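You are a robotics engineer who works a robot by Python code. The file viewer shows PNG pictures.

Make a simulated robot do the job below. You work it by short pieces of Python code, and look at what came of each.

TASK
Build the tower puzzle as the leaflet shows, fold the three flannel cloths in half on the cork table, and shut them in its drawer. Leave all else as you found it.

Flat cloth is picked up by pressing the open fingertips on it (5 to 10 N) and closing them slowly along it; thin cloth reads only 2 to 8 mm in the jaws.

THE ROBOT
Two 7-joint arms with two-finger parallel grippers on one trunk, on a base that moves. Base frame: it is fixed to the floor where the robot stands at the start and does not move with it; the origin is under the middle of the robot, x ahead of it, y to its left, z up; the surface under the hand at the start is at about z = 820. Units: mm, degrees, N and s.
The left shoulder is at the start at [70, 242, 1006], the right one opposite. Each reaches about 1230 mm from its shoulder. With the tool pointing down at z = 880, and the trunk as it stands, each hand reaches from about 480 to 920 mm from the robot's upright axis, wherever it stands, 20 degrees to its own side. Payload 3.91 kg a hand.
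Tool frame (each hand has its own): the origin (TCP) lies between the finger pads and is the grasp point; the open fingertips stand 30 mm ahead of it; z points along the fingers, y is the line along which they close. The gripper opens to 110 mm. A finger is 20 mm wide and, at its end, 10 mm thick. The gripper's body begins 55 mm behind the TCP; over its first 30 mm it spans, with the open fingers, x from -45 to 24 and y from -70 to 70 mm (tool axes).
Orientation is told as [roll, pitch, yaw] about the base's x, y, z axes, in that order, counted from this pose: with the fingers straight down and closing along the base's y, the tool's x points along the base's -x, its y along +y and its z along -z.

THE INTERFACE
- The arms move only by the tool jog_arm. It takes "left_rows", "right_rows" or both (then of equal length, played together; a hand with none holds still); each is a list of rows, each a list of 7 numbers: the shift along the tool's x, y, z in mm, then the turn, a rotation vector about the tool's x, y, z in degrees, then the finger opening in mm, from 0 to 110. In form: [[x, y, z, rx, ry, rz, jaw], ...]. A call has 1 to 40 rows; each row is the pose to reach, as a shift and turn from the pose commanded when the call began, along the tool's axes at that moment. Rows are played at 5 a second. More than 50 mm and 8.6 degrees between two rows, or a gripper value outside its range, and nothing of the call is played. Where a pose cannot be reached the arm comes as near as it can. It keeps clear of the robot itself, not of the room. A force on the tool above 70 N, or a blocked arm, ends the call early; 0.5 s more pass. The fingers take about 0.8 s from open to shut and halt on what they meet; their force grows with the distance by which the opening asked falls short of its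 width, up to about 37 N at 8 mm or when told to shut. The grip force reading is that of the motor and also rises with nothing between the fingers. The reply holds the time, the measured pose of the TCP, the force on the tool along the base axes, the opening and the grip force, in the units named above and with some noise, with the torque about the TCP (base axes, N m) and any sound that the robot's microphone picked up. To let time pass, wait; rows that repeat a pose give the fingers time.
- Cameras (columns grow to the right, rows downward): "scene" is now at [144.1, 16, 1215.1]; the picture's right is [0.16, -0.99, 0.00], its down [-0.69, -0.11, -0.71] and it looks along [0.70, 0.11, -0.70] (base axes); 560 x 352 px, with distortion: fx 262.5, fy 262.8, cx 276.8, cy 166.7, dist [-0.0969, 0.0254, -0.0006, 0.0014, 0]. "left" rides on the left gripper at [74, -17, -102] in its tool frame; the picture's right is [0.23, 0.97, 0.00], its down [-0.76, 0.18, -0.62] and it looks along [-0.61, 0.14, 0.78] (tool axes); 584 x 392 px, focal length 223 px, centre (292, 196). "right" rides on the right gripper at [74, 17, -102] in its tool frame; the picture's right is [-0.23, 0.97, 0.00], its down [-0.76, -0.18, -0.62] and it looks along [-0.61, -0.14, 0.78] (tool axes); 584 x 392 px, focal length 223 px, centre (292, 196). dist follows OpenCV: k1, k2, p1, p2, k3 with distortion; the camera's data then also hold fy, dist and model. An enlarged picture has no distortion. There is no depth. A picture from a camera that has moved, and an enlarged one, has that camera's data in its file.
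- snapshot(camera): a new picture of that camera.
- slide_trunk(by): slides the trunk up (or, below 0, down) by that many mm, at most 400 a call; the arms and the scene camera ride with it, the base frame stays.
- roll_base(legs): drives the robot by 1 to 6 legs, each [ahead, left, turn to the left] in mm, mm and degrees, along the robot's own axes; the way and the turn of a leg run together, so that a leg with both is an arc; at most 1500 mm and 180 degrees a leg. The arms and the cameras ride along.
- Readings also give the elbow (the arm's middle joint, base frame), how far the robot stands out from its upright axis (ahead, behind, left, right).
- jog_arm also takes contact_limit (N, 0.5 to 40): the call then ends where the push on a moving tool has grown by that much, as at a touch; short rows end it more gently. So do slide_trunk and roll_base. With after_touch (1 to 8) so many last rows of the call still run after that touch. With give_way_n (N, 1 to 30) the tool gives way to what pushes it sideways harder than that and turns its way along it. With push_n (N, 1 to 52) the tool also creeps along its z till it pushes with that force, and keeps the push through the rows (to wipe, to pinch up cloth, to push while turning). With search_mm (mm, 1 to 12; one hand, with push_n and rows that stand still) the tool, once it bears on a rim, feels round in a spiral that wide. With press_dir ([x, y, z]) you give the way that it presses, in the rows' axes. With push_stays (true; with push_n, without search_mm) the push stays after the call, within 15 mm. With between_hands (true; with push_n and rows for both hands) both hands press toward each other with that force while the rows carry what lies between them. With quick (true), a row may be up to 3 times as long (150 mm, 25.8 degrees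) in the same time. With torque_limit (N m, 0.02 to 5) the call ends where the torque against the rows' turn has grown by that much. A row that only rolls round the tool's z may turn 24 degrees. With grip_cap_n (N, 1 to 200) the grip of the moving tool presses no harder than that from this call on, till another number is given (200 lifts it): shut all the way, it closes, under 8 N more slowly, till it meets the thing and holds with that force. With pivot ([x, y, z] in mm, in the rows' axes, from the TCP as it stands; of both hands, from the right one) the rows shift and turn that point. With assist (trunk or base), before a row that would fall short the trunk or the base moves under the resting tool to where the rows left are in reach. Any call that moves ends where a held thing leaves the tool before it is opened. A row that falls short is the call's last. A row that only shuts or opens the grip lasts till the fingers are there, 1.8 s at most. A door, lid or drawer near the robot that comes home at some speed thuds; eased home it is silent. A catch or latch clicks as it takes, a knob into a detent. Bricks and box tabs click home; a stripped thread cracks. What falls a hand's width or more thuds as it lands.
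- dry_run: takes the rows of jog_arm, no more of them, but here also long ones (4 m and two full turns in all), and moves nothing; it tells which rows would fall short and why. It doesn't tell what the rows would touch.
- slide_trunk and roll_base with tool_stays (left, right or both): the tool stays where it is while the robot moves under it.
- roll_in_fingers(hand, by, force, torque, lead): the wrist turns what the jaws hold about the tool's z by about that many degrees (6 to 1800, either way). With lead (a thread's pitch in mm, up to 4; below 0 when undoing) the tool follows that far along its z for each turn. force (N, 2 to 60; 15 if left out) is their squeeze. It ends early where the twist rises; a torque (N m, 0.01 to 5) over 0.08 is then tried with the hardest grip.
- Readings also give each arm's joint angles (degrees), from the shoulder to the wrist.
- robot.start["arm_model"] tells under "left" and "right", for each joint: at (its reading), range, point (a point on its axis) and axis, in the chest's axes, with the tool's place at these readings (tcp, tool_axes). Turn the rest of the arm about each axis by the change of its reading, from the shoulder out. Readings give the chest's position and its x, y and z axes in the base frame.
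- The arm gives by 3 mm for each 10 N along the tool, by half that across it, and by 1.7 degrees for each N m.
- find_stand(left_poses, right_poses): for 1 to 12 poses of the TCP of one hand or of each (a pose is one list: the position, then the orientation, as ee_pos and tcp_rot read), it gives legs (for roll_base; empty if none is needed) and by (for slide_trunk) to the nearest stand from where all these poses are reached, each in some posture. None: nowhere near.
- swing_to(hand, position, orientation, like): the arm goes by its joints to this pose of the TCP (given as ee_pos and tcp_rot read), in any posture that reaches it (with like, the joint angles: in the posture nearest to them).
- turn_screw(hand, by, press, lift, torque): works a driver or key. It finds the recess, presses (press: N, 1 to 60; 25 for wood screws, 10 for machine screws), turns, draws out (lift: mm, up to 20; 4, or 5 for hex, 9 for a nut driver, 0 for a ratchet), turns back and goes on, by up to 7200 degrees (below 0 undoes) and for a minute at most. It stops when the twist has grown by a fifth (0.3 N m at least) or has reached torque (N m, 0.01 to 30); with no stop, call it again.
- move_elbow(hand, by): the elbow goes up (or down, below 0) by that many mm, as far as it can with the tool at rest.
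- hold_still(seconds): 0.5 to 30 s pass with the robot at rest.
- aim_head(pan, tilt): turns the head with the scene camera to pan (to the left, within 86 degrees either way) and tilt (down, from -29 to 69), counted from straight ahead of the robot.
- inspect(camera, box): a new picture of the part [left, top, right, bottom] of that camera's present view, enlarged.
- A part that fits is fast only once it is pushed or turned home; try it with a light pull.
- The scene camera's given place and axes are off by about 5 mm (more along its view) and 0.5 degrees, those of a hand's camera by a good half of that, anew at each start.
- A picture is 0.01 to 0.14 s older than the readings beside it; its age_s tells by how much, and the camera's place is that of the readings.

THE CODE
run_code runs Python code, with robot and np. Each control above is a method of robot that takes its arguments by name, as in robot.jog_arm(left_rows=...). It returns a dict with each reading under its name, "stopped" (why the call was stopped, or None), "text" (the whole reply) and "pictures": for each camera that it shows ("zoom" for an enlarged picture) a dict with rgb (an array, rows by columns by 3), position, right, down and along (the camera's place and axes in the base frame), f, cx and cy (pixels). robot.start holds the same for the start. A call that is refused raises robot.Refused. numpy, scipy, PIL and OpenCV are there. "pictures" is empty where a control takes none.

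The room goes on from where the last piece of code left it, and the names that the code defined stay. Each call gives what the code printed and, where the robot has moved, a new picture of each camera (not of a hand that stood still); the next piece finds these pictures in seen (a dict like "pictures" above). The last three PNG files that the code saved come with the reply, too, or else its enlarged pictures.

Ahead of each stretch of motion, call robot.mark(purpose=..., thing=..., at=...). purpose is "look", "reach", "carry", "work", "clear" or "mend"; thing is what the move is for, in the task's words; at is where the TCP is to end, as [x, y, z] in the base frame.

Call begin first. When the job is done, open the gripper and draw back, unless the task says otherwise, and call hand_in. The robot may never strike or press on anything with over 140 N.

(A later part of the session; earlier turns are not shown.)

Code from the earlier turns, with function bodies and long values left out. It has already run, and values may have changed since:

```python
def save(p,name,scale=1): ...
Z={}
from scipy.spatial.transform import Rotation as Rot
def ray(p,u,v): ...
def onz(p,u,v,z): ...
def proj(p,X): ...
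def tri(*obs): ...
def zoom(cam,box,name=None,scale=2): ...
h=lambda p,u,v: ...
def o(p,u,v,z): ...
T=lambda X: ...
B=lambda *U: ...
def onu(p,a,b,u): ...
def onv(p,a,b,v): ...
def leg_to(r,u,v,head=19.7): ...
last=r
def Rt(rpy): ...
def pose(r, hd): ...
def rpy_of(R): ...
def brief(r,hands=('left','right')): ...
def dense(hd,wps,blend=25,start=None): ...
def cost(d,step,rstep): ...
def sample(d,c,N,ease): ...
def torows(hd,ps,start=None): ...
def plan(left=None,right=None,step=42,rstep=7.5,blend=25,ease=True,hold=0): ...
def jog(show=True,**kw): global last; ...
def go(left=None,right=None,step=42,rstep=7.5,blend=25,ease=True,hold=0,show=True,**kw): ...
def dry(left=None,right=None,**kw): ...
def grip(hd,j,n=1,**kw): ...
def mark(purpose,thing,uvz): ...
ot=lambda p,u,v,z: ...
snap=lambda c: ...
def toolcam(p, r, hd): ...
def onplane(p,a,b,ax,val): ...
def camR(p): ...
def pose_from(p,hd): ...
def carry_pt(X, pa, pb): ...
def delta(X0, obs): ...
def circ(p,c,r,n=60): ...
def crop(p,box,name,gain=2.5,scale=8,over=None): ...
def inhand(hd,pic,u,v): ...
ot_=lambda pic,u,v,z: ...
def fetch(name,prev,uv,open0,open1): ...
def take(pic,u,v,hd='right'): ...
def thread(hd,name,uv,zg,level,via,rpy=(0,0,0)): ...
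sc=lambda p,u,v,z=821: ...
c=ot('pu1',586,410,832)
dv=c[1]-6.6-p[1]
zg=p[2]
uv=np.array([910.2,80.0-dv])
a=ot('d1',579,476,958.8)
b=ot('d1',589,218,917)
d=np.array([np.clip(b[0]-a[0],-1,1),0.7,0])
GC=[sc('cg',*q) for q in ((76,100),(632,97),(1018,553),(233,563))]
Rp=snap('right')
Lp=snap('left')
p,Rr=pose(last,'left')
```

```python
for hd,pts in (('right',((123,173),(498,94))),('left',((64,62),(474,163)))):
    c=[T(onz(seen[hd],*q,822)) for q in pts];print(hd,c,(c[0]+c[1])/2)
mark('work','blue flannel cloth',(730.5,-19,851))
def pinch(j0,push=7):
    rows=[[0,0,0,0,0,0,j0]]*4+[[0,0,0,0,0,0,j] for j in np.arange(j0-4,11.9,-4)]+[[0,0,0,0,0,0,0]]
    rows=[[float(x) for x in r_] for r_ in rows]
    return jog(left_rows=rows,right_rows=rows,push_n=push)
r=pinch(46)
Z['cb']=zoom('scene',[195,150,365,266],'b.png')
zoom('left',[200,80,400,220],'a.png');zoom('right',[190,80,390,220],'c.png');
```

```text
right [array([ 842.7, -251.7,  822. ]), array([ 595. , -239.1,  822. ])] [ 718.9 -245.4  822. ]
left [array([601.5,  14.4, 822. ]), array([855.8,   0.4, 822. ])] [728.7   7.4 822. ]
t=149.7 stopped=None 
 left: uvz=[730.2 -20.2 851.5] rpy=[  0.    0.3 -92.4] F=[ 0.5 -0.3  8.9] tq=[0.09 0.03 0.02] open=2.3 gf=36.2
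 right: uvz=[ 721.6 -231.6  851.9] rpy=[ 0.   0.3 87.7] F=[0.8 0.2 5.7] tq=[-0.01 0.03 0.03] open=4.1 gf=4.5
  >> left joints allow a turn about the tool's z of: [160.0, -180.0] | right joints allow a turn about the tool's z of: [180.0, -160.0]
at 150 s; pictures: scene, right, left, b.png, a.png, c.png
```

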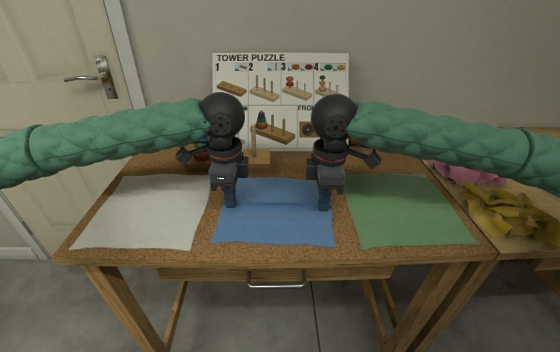

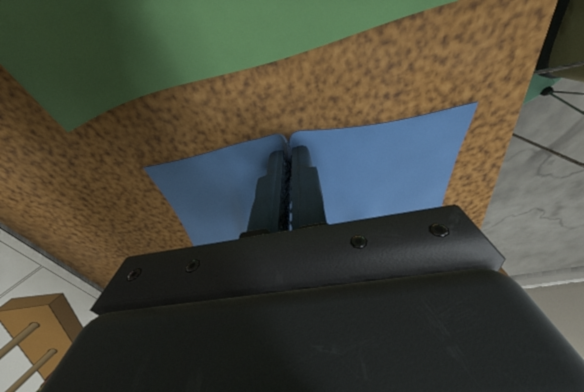

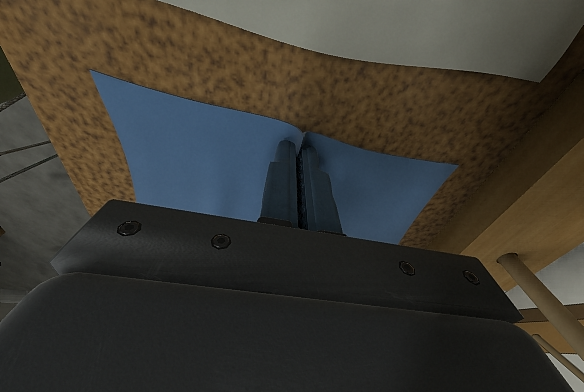

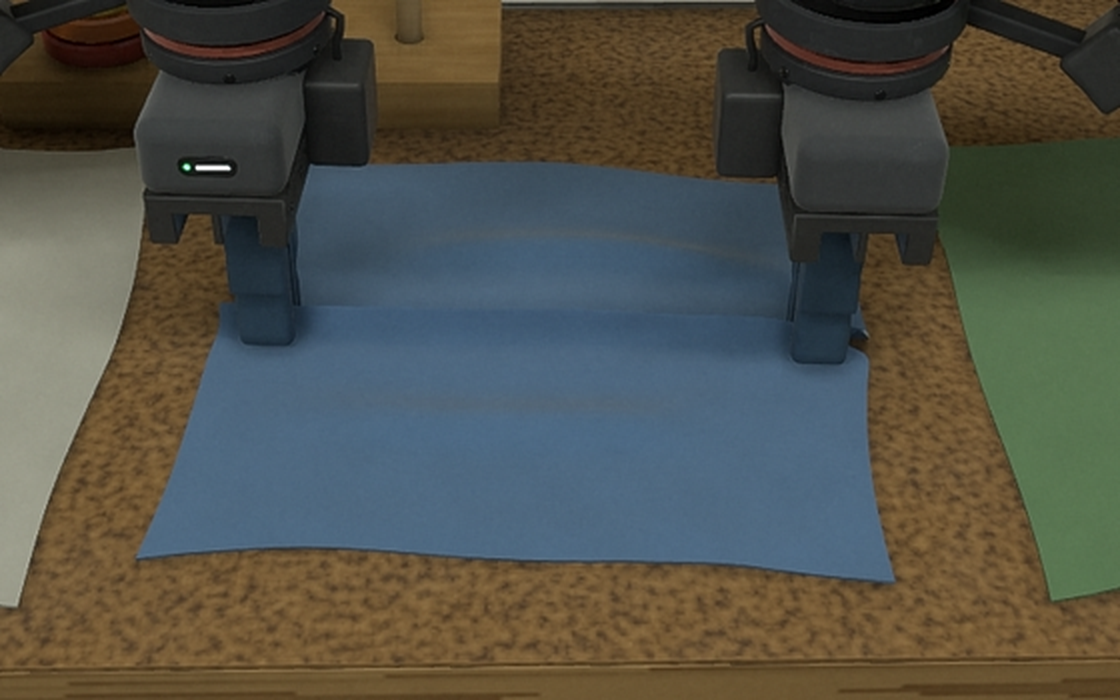

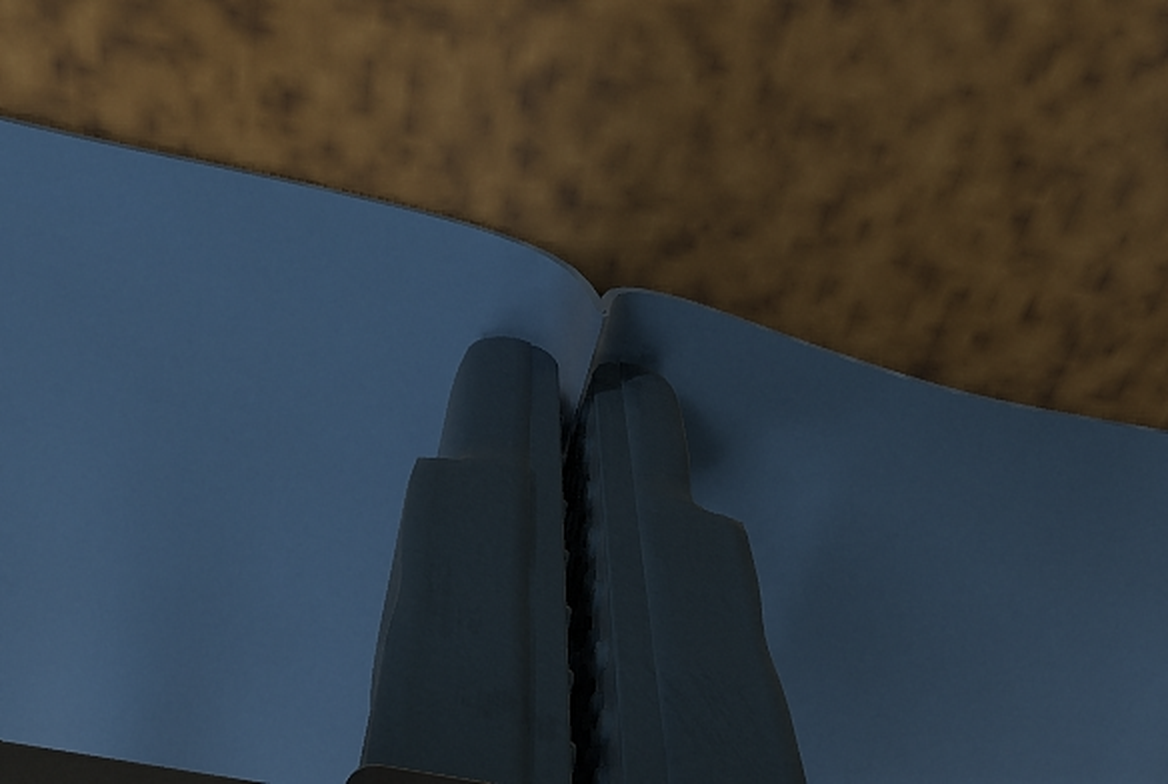

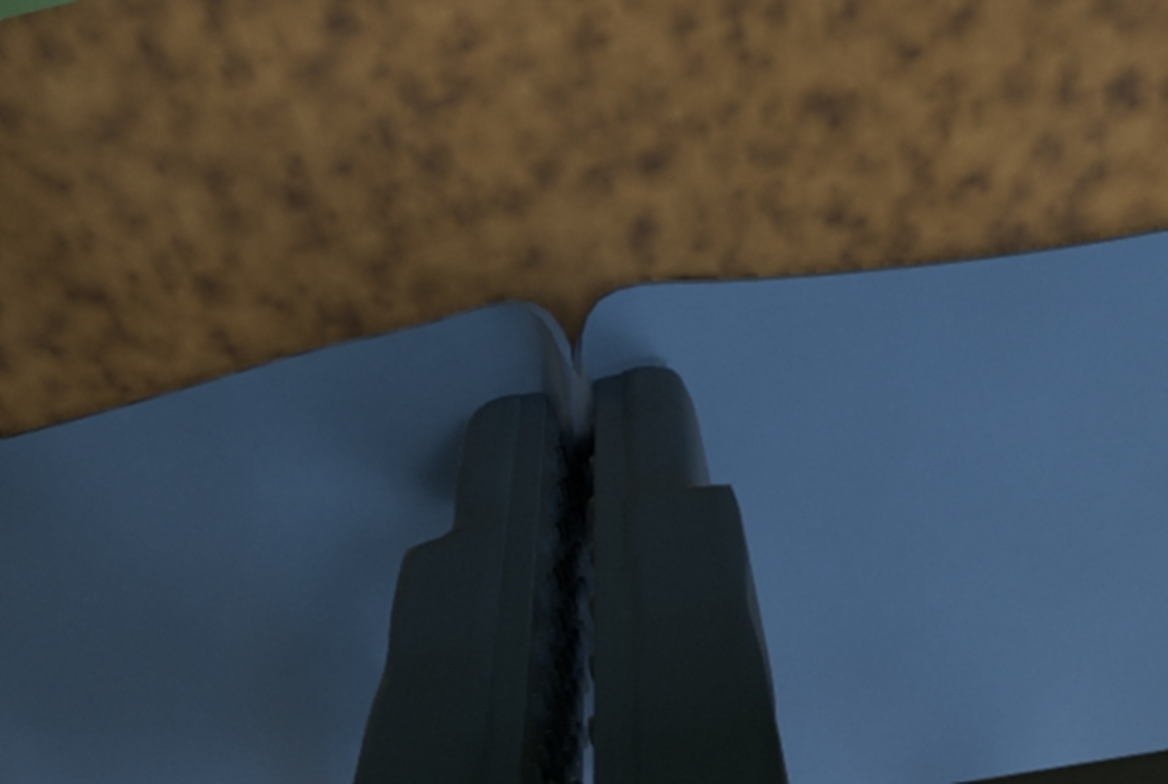

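```python
def both(deltas,rpys=None,jaw=None,**kw):
    W={}
    for hd in ('left','right'):
        p,Rr=pose(last,hd)
        W[hd]=[(p+np.array(d,float),Rr if rpys is None or rpys[i] is None else Rot.from_euler('y',rpys[i],degrees=True).as_matrix()@Rr,jaw) for i,d in enumerate(deltas)]
    return go(**W,**kw)
r=both([(0,0,12),(10,0,70),(35,0,128)],step=16)
Z['cb']=zoom('scene',[195,110,365,250],'b.png')
zoom('left',[170,30,430,220],'a.png');zoom('right',[160,30,420,220],'c.png');
```

```text
t=152.7 stopped=None 
 left: uvz=[765.7 -18.8 976.3] rpy=[ -0.1   0.2 -92.5] F=[-0.2 -1.1 -0.6] tq=[-0.10 -0.02 0.01] open=2.3 gf=37.1
 right: uvz=[ 756.5 -231.6  976.9] rpy=[ 0.1  0.2 87.7] F=[ 0.2  1.4 -0.3] tq=[0.06 0.01 0.00] open=2.3 gf=37.4
  >> left joints allow a turn about the tool's z of: [150.0, -190.0] | right joints allow a turn about the tool's z of: [180.0, -160.0]
at 154 s; pictures: scene, right, left, b.png, a.png, c.png
```

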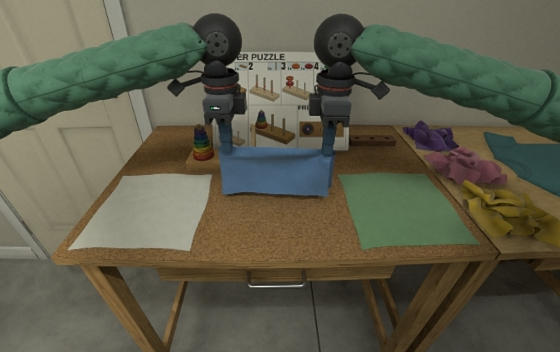

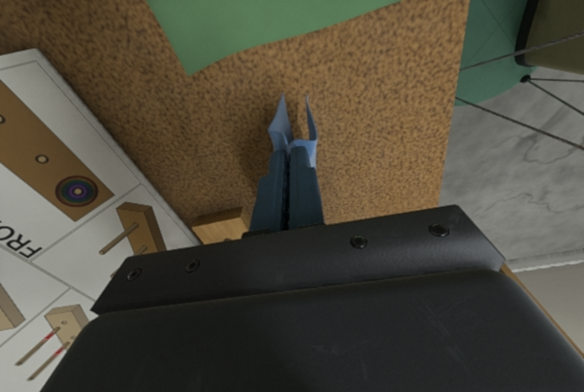

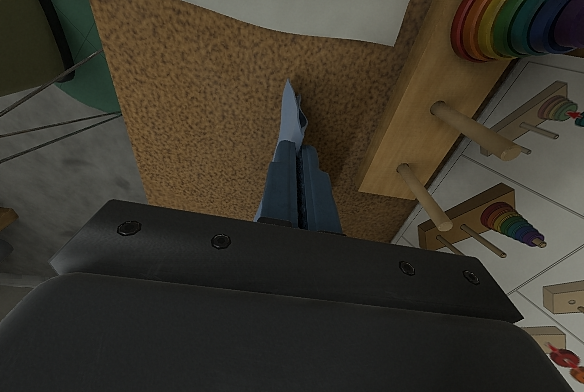

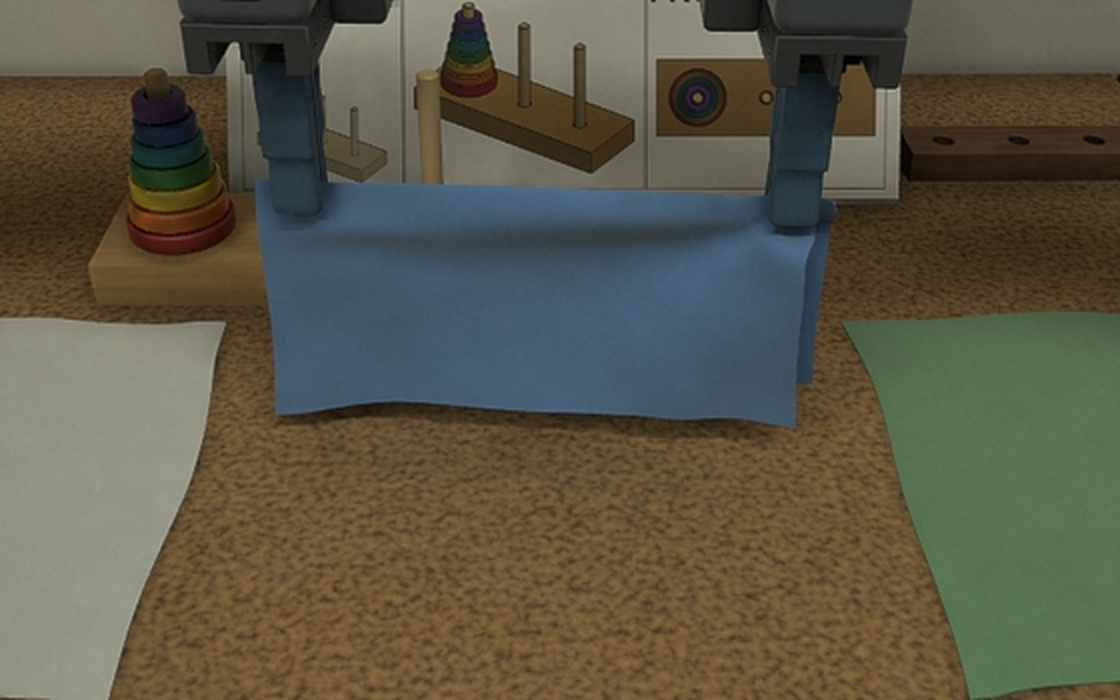

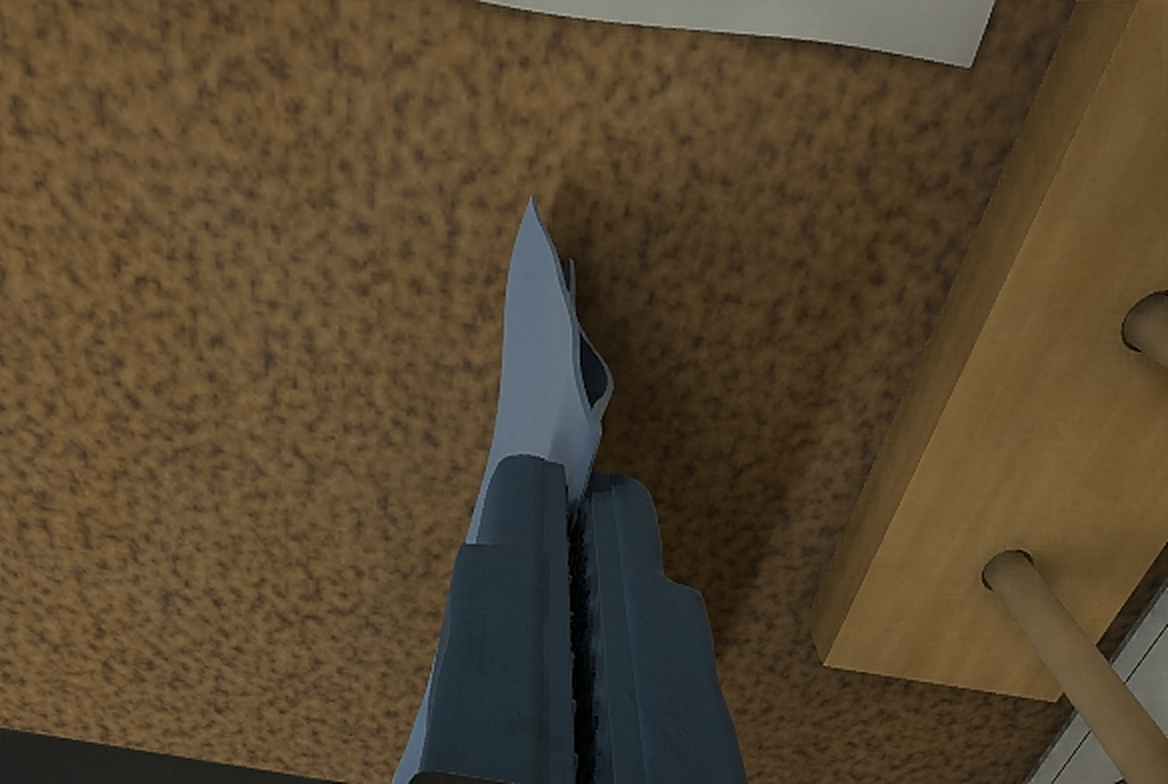

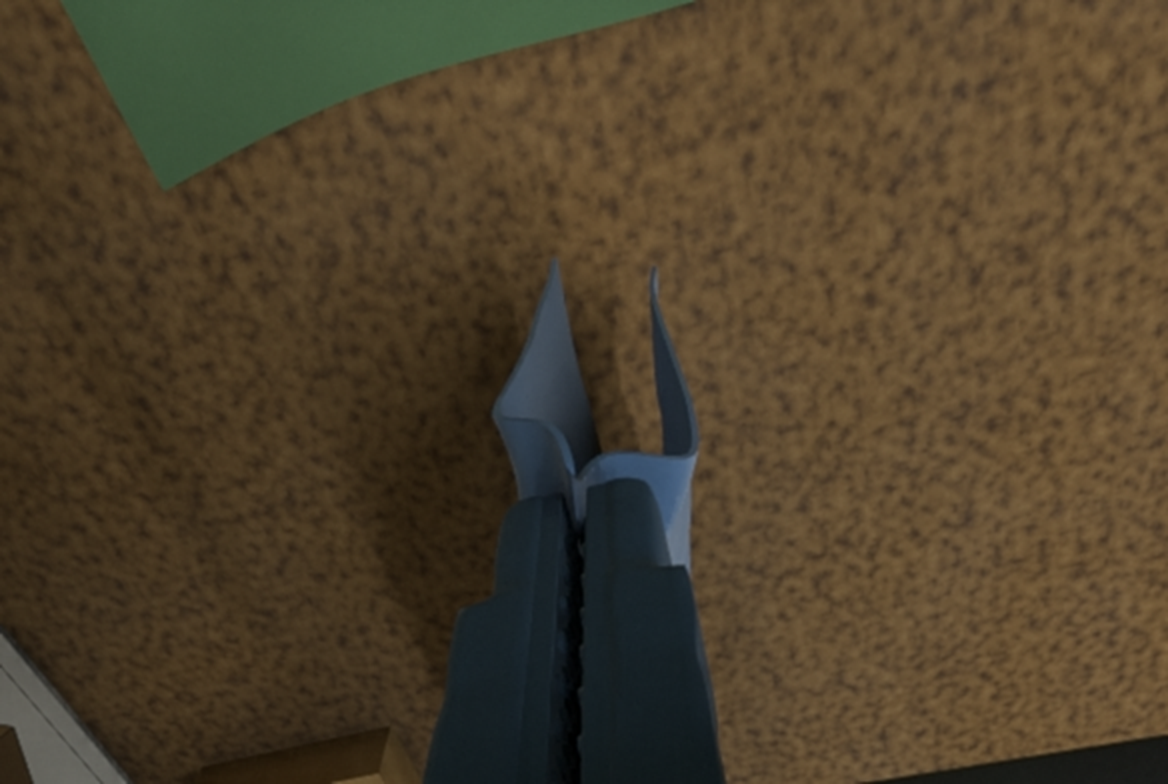

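```python
def tips(hd):
    p,Rr=pose(last,hd); return p+30*Rr[:,2],Rr
def tipway(pts,jaw=None,dv=(0,0),du=(0,0)):
    # pts: (du, dv, z of tips, tilt) ; du, dv relative to where the tips are now
    W={}
    for k,hd in enumerate(('left','right')):
        t,Rr=tips(hd); W[hd]=[]
        for i,(a,b,z,th) in enumerate(pts):
            f=(i+1)/len(pts)
            R2=Rot.from_euler('y',-th,degrees=True).as_matrix()@Rr
            W[hd].append((np.array([t[0]+a+f*du[k],t[1]+b+f*dv[k],z])-30*R2[:,2],R2,jaw))
    return W
W=tipway([(-25,0,930,4),(-75,0,882,15),(-118,0,843,27),(-136,0,832,30)],du=(-4,4))
dry(**W,step=14)
mark('work','blue flannel cloth',W['left'][-1][0])
r=go(**W,step=14)
Z['cb']=zoom('scene',[195,150,365,266],'b.png')
zoom('left',[170,30,500,250],'a.png');zoom('right',[90,30,420,250],'c.png');
```

```text
left hand would fall short: row 13, 14, 15, 16 (row 13: joint 4 at its end (1 is at the shoulder); short by 8.0 mm and 1.0 degrees; the last pose is in reach with the trunk moved by -200.0 mm; with assist the robot looks for a place from which the rows are in reach)
right hand would fall short: row 13, 14, 15, 16 (row 13: joint 4 at its end (1 is at the shoulder); short by 12.0 mm and 2.0 degrees; the last pose is in reach with the trunk moved by -200.0 mm; with assist the robot looks for a place from which the rows are in reach)
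t=157.3 stopped=None 
 left: uvz=[640.7 -19.4 876.3] rpy=[ 24.9   1.4 -92.1] F=[0.2 0.  0. ] tq=[-0.04 0.06 -0.01] open=2.3 gf=36.9
 right: uvz=[ 641.  -230.9  880.1] rpy=[-23.8  -1.   87.6] F=[-0.5  0.1 -0.5] tq=[0.02 -0.05 0.03] open=2.3 gf=37.0
  >> left hand out of reach, approached as far as the arm can: row 13 (row 13: joint 4 at its end (1 is at the shoulder); short by 8.0 mm and 1.0 degrees) | right hand out of reach, approached as far as the arm can: row 13 (row 13: joint 4 at its end (1 is at the shoulder); short by 12.0 mm and 2.0 degrees) | left joints allow a turn about the tool's z of: [180.0, -170.0] | right joints allow a turn about the tool's z of: [170.0, -180.0]
at 157 s; pictures: scene, right, left, b.png, a.png, c.png
```

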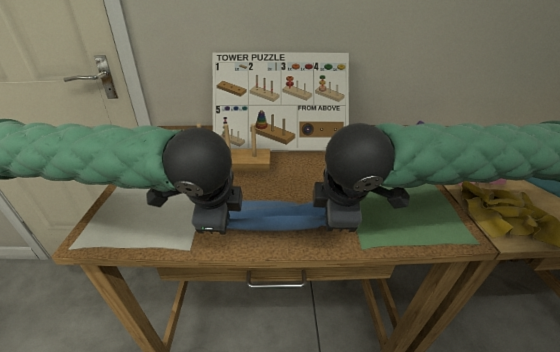

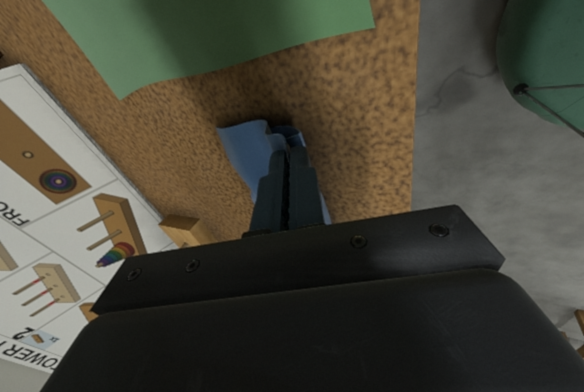

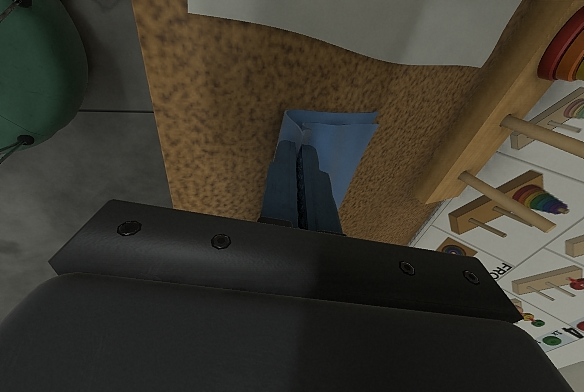

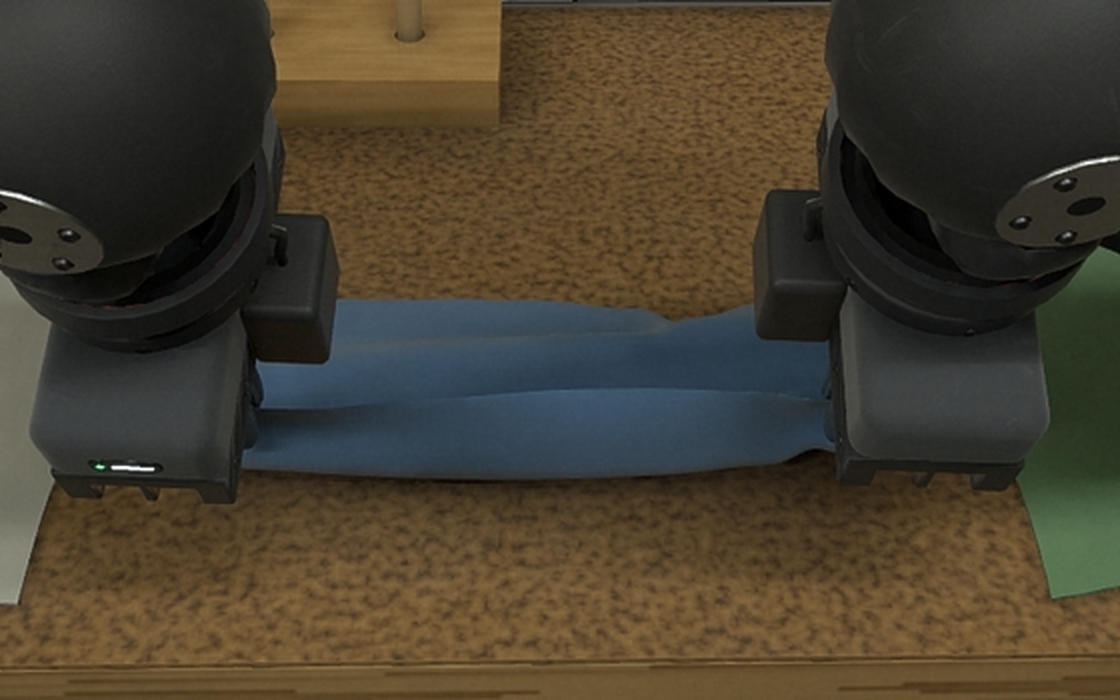

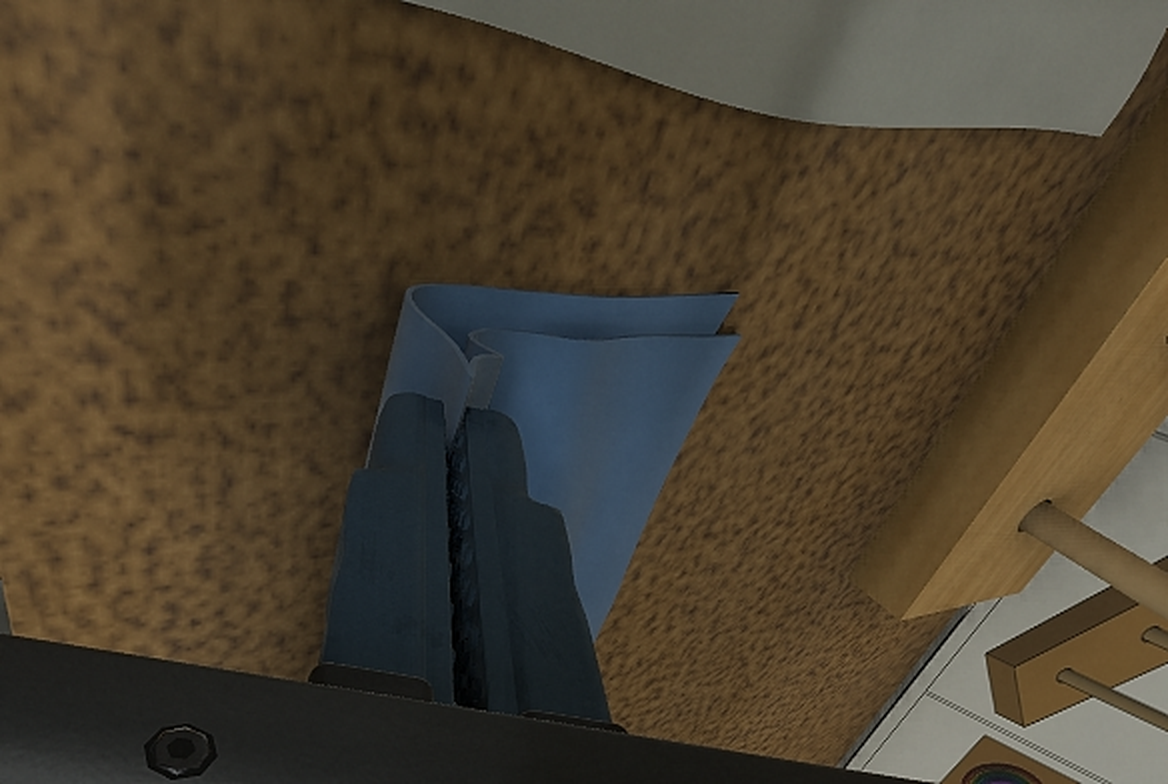

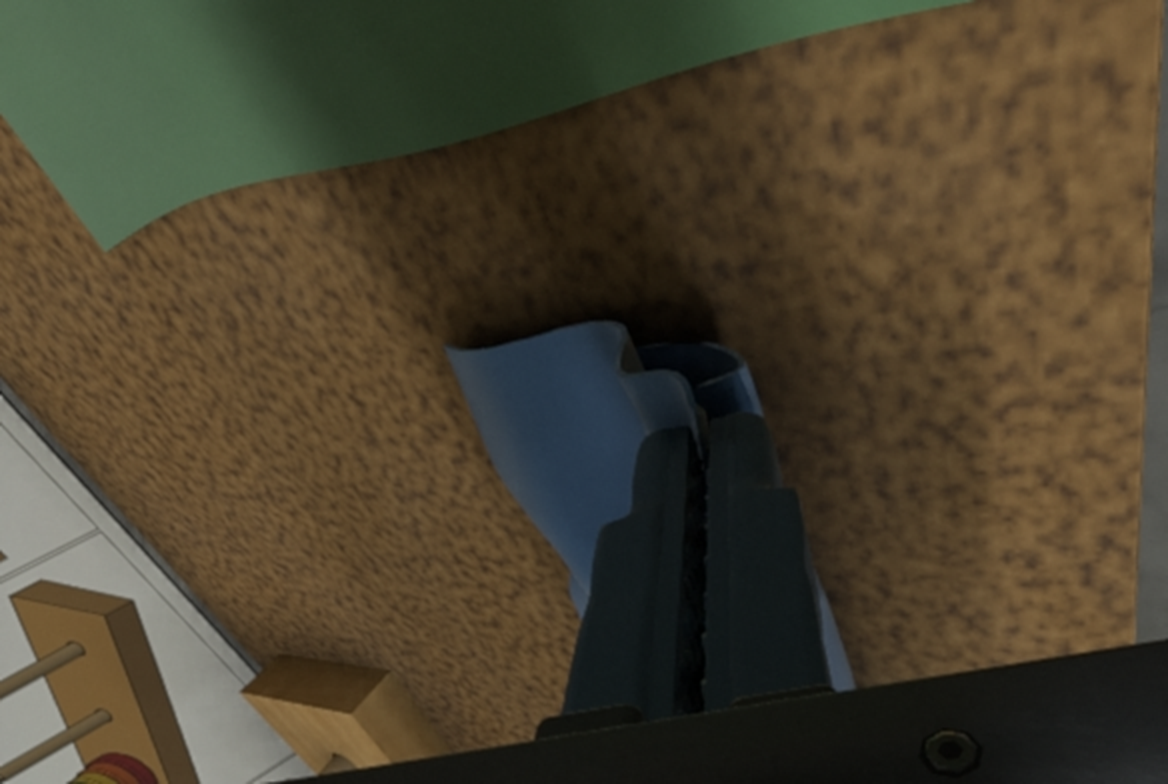

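```python
mark('mend','blue flannel cloth',pose(last,'left')[0])
leg=leg_to(last,-90,-120);print(leg)
r=robot.roll_base(legs=[leg],tool_stays='both');last=r;brief(r);print(T([*r['robot x, y, heading'][:2],0]),r['robot x, y, heading'])
print(tips('left')[0],tips('right')[0])
Z['cb']=zoom('scene',[215,120,345,205],'b.png')
zoom('right',[190,90,340,190],'c.png');
```

```text
[-213.55419186502905, 2.8643865167854288, 0.09999999999999787]
t=162.2 stopped=None 
 left: uvz=[642.4 -21.5 876. ] rpy=[ 24.9   1.4 -92.2] F=[-0.  -0.1 -0.2] tq=[-0.07 0.01 -0.03] open=2.3 gf=36.9
 right: uvz=[ 641.7 -233.3  879.9] rpy=[-23.8  -1.   87.6] F=[-0.7  0.5 -0.6] tq=[0.04 -0.09 0.03] open=2.3 gf=36.7
[ -88.9 -118.3    0. ] [-43.8, -141.3, 19.5]
[655.1 -21.3 848.8] [ 653.8 -233.3  852.5]
at 162 s; pictures: scene, b.png, c.png
```

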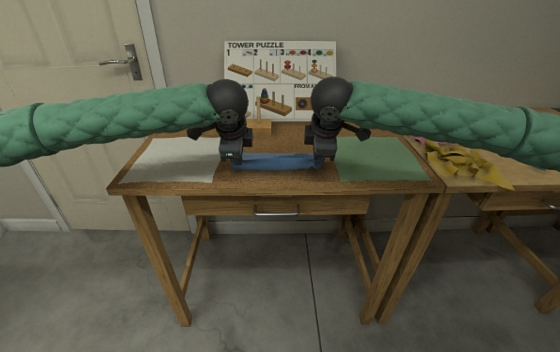

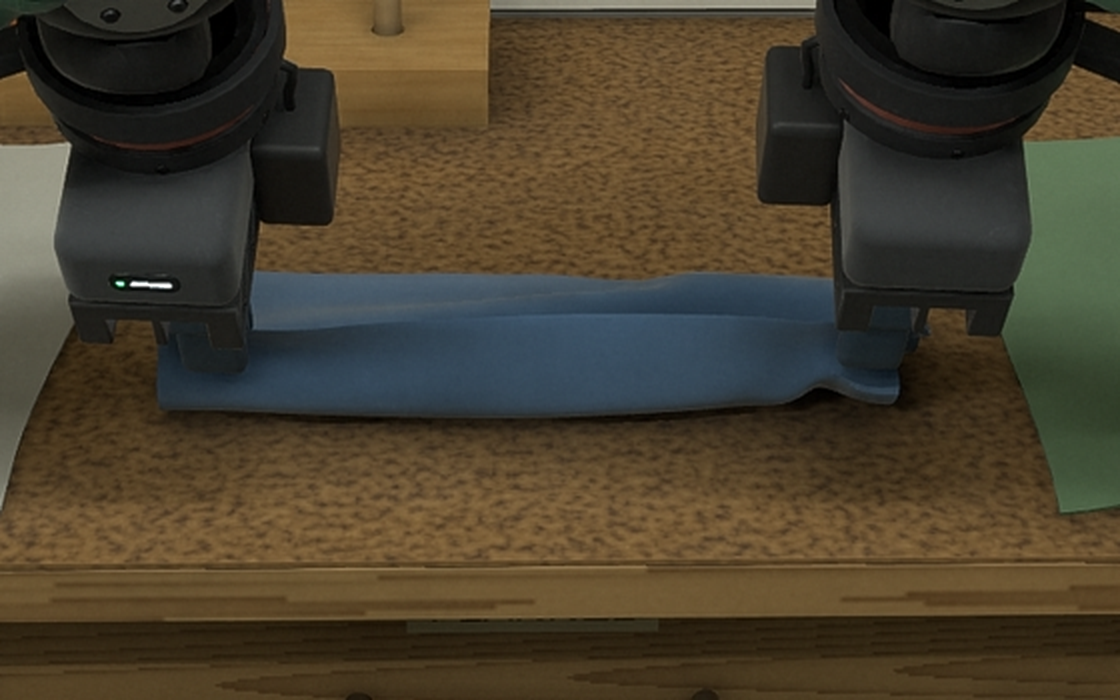

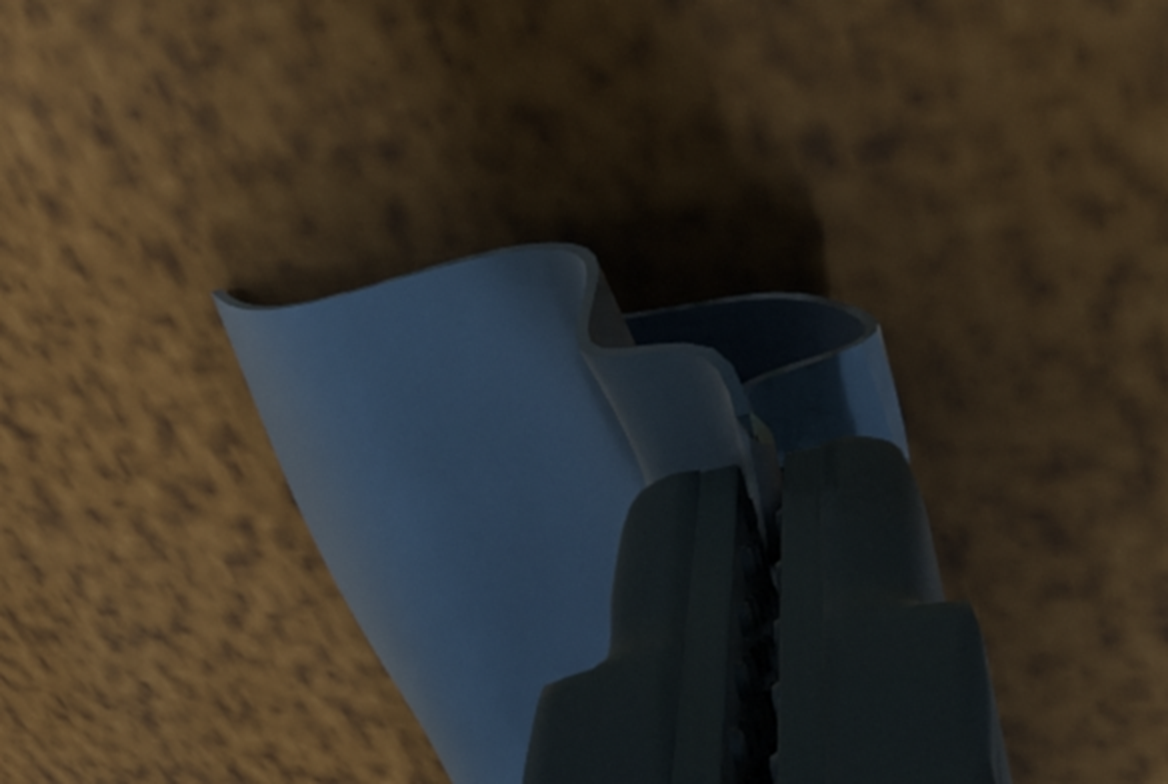

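```python
def tipabs(pts,v,yaw=(-90,90),jaw=None):
    # pts: (u, z of tips, tilt); v: (left, right)
    W={}
    for k,hd in enumerate(('left','right')):
        W[hd]=[]
        for q in pts:
            R2=Rot.from_euler('y',-q[2],degrees=True).as_matrix()@Rt((0,0,yaw[k]))
            u=q[0][k] if np.ndim(q[0]) else q[0]; vv=v[k]+(q[3] if len(q)>3 else 0)
            W[hd].append((np.array([u,vv,q[1]])-30*R2[:,2],R2,jaw))
    return W
def safe_go(W,**kw):
    pk={k:kw[k] for k in ('step','rstep','blend','ease') if k in kw}
    t=robot.dry_run(**plan(**W,**pk))['text']
    if 'every row is in reach' not in t: print('NOT RUN:',t); raise SystemExit
    return go(**W,**kw)
W=tipabs([(635,839,28),(620,833,30)],(-21.5,-233),yaw=(-91.5,88.5))
mark('work','blue flannel cloth',W['left'][-1][0])
r=safe_go(W,step=12)
Z['cb']=zoom('scene',[215,135,345,220],'b.png')
zoom('left',[230,70,460,225],'a.png');zoom('right',[130,70,360,225],'c.png');
```

```text
t=163.7 stopped=None 
 left: uvz=[604.9 -21.3 858.7] rpy=[ 29.7   0.7 -91.3] F=[ 0.3 -0.1 -0.2] tq=[-0.02 0.05 -0.01] open=2.3 gf=36.9
 right: uvz=[ 604.9 -232.9  859. ] rpy=[-29.8  -0.9  88.7] F=[-0.6  0.1 -0.6] tq=[0.03 -0.10 0.03] open=2.3 gf=36.7
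  >> left joints allow a turn about the tool's z of: [170.0, -200.0] | right joints allow a turn about the tool's z of: [200.0, -170.0]
at 164 s; pictures: scene, right, left, b.png, a.png, c.png
```

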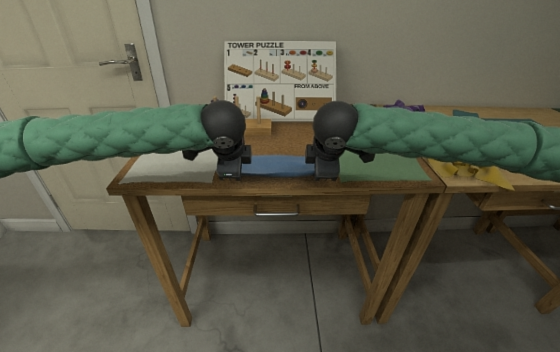

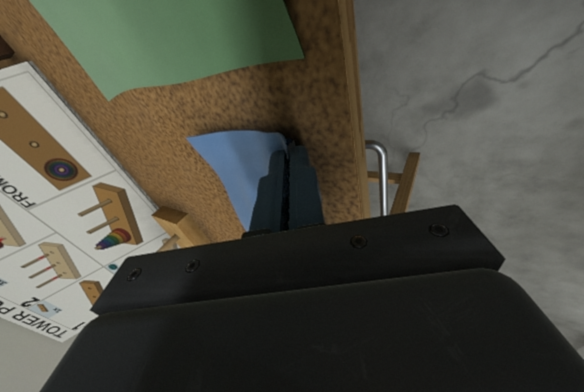

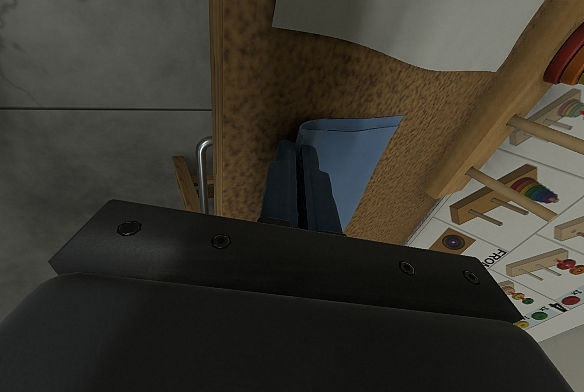

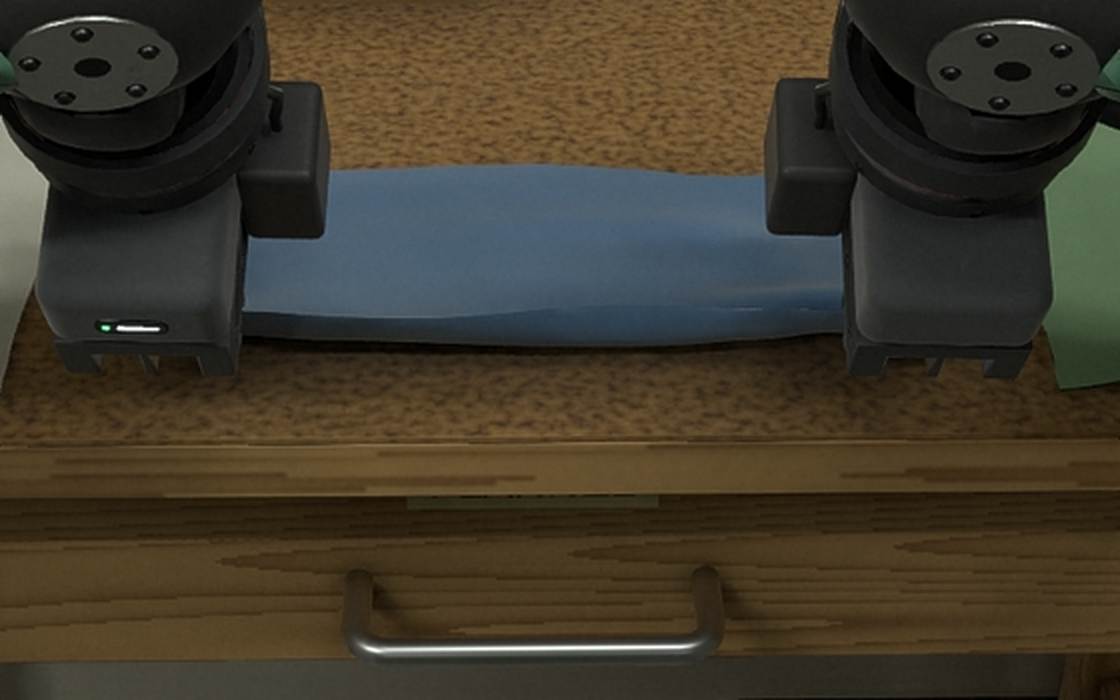

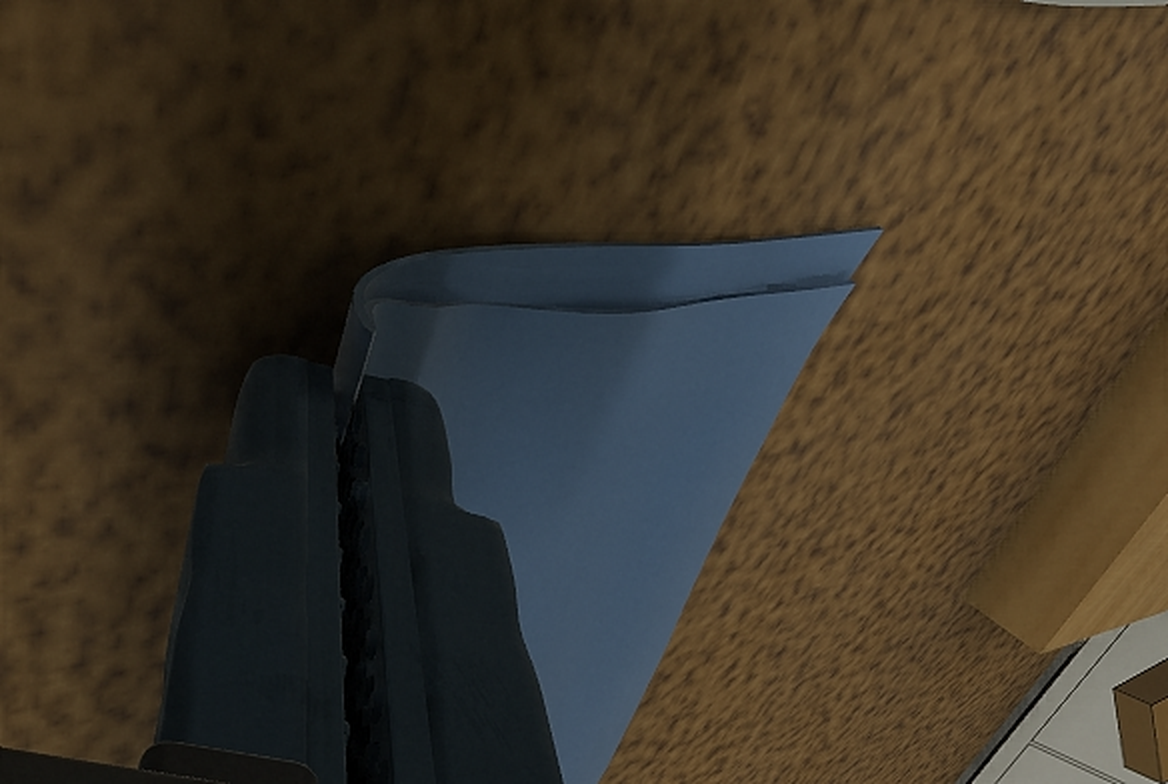

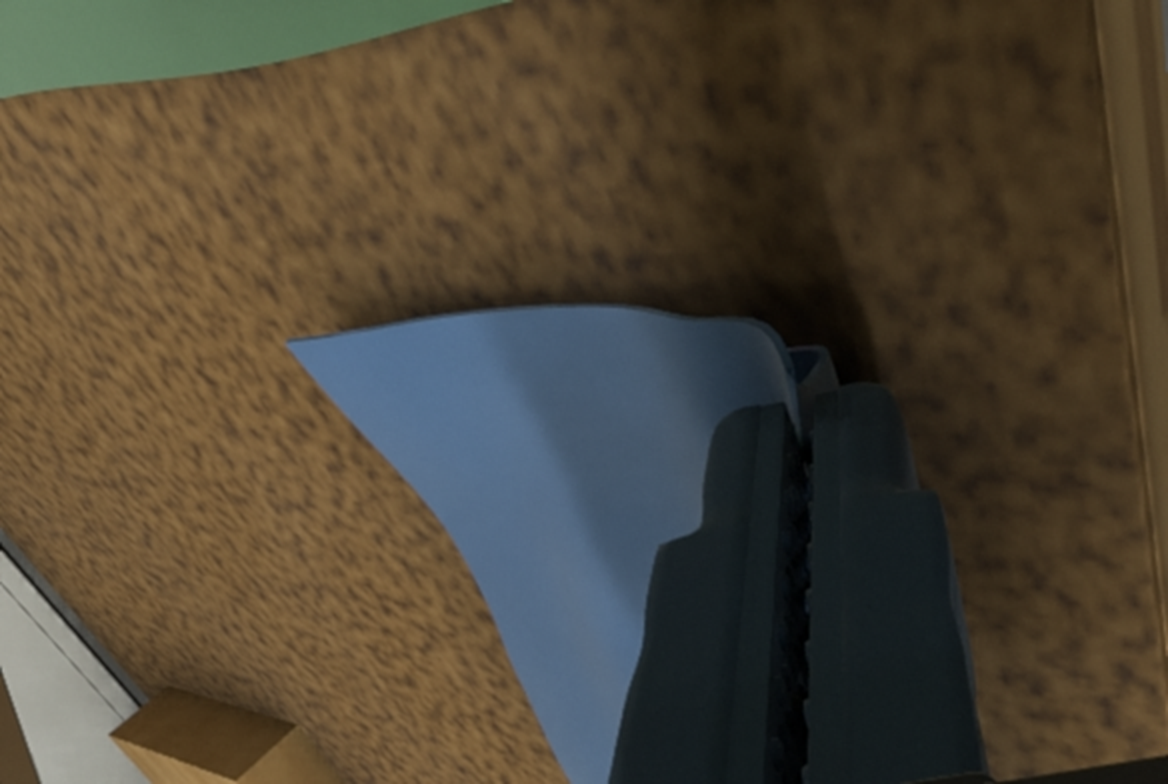

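```python
mark('clear','blue flannel cloth',(590,-21,890))
r=grip('both',18,show=False)
def leave_to(L,Rr_,yaw,j=46,z=856):
    W={}
    for hd,q,y in (('left',L,yaw[0]),('right',Rr_,yaw[1])):
        p,Rr=pose(last,hd)
        mid=(p[:2]*0.25+np.array(q)*0.75)
        W[hd]=[(p-40*Rr[:,2],Rr,26),((*mid,903),(0,0,y),j),((*q,880),(0,0,y),j),((*q,z),None,j)]
    return W
mark('reach','white flannel cloth',(720.5,273,856))
r=safe_go(leave_to((720.5,273),(725.5,59),(-88.7,91.3)),blend=20,step=36)
Z['cb']=zoom('scene',[215,135,345,220],'b.png')
```

```text
t=168.4 stopped=None 
 left: uvz=[721.4 271.7 856.1] rpy=[ -0.2   0.1 -88.7] F=[ 0.2  0.3 -0.2] tq=[-0.05 0.03 0.01] open=45.2 gf=0.2
 right: uvz=[726.3  57.8 855.7] rpy=[-0.4  0.2 91.4] F=[ 0.2 -0.1 -0.1] tq=[0.01 0.02 0.01] open=45.8 gf=0.1
  >> left joints allow a turn about the tool's z of: [120.0, -220.0] | right joints allow a turn about the tool's z of: [190.0, -150.0]
at 168 s; pictures: scene, right, left, b.png
```

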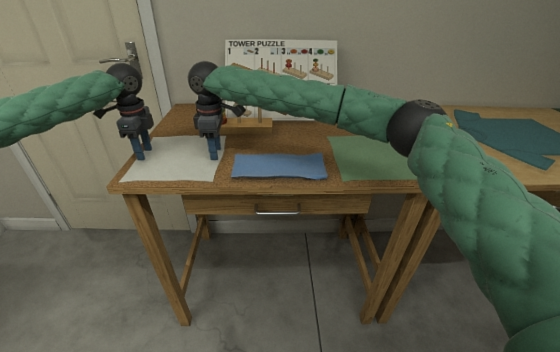

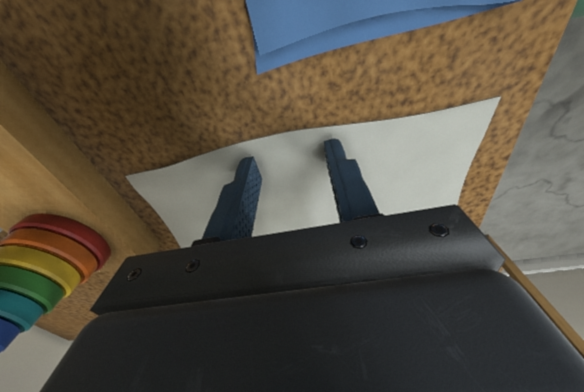

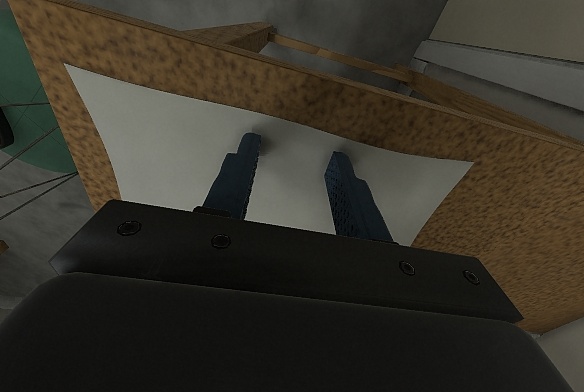

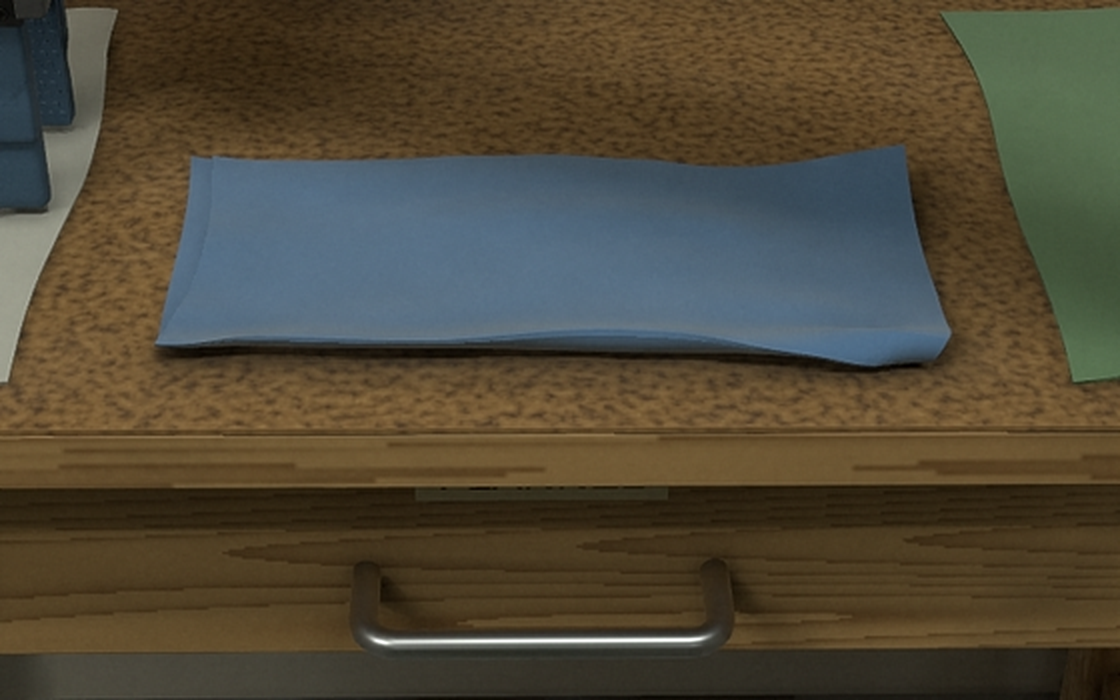

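```python
for hd,pts in (('right',((126,176),(500,97))),('left',((64,63),(475,163)))):
    c=[T(onz(seen[hd],*q,822)) for q in pts];print(hd,c,(c[0]+c[1])/2)
mark('work','white flannel cloth',(800,272,972))
r=pinch(46)
r=both([(0,0,14),(10,0,80),(45,0,122),(75,0,126)],step=18)
Z['cb']=zoom('scene',[90,90,260,200],'b.png')
zoom('left',[170,30,430,220],'a.png');zoom('right',[160,30,420,220],'c.png');print(tips('left')[0],tips('right')[0])
```

```text
right [array([849.3,  48.7, 822. ]), array([600.8,  43.8, 822. ])] [725.1  46.2 822. ]
left [array([589. , 296.7, 822. ]), array([845.2, 300.6, 822. ])] [717.1 298.6 822. ]
t=177.6 stopped=None 
 left: uvz=[720.9 271.8 851.5] rpy=[ -0.    0.2 -88.6] F=[-1.   0.2  7.3] tq=[0.04 0.05 0.03] open=2.3 gf=36.8
 right: uvz=[726.6  58.6 852.2] rpy=[-0.6  0.1 91.4] F=[3.4 0.6 7.2] tq=[0.00 -0.05 0.02] open=3.8 gf=3.9
  >> left joints allow a turn about the tool's z of: [120.0, -220.0] | right joints allow a turn about the tool's z of: [190.0, -150.0]
t=181.0 stopped=None 
 left: uvz=[796.6 272.4 973.8] rpy=[ -0.1   0.1 -88.7] F=[ 0.   0.  -0.5] tq=[-0.02 -0.02 0.00] open=2.3 gf=37.2
 right: uvz=[800.7  59.1 974.4] rpy=[-0.5  0.2 91.4] F=[ 0.3  0.1 -0.2] tq=[-0.01 0.04 0.01] open=2.3 gf=36.7
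  >> left joints allow a turn about the tool's z of: [110.0, -230.0] | right joints allow a turn about the tool's z of: [200.0, -140.0]
[796.5 272.5 943.8] [801.   59.1 944.4]
at 182 s; pictures: scene, right, left, b.png, a.png, c.png
```

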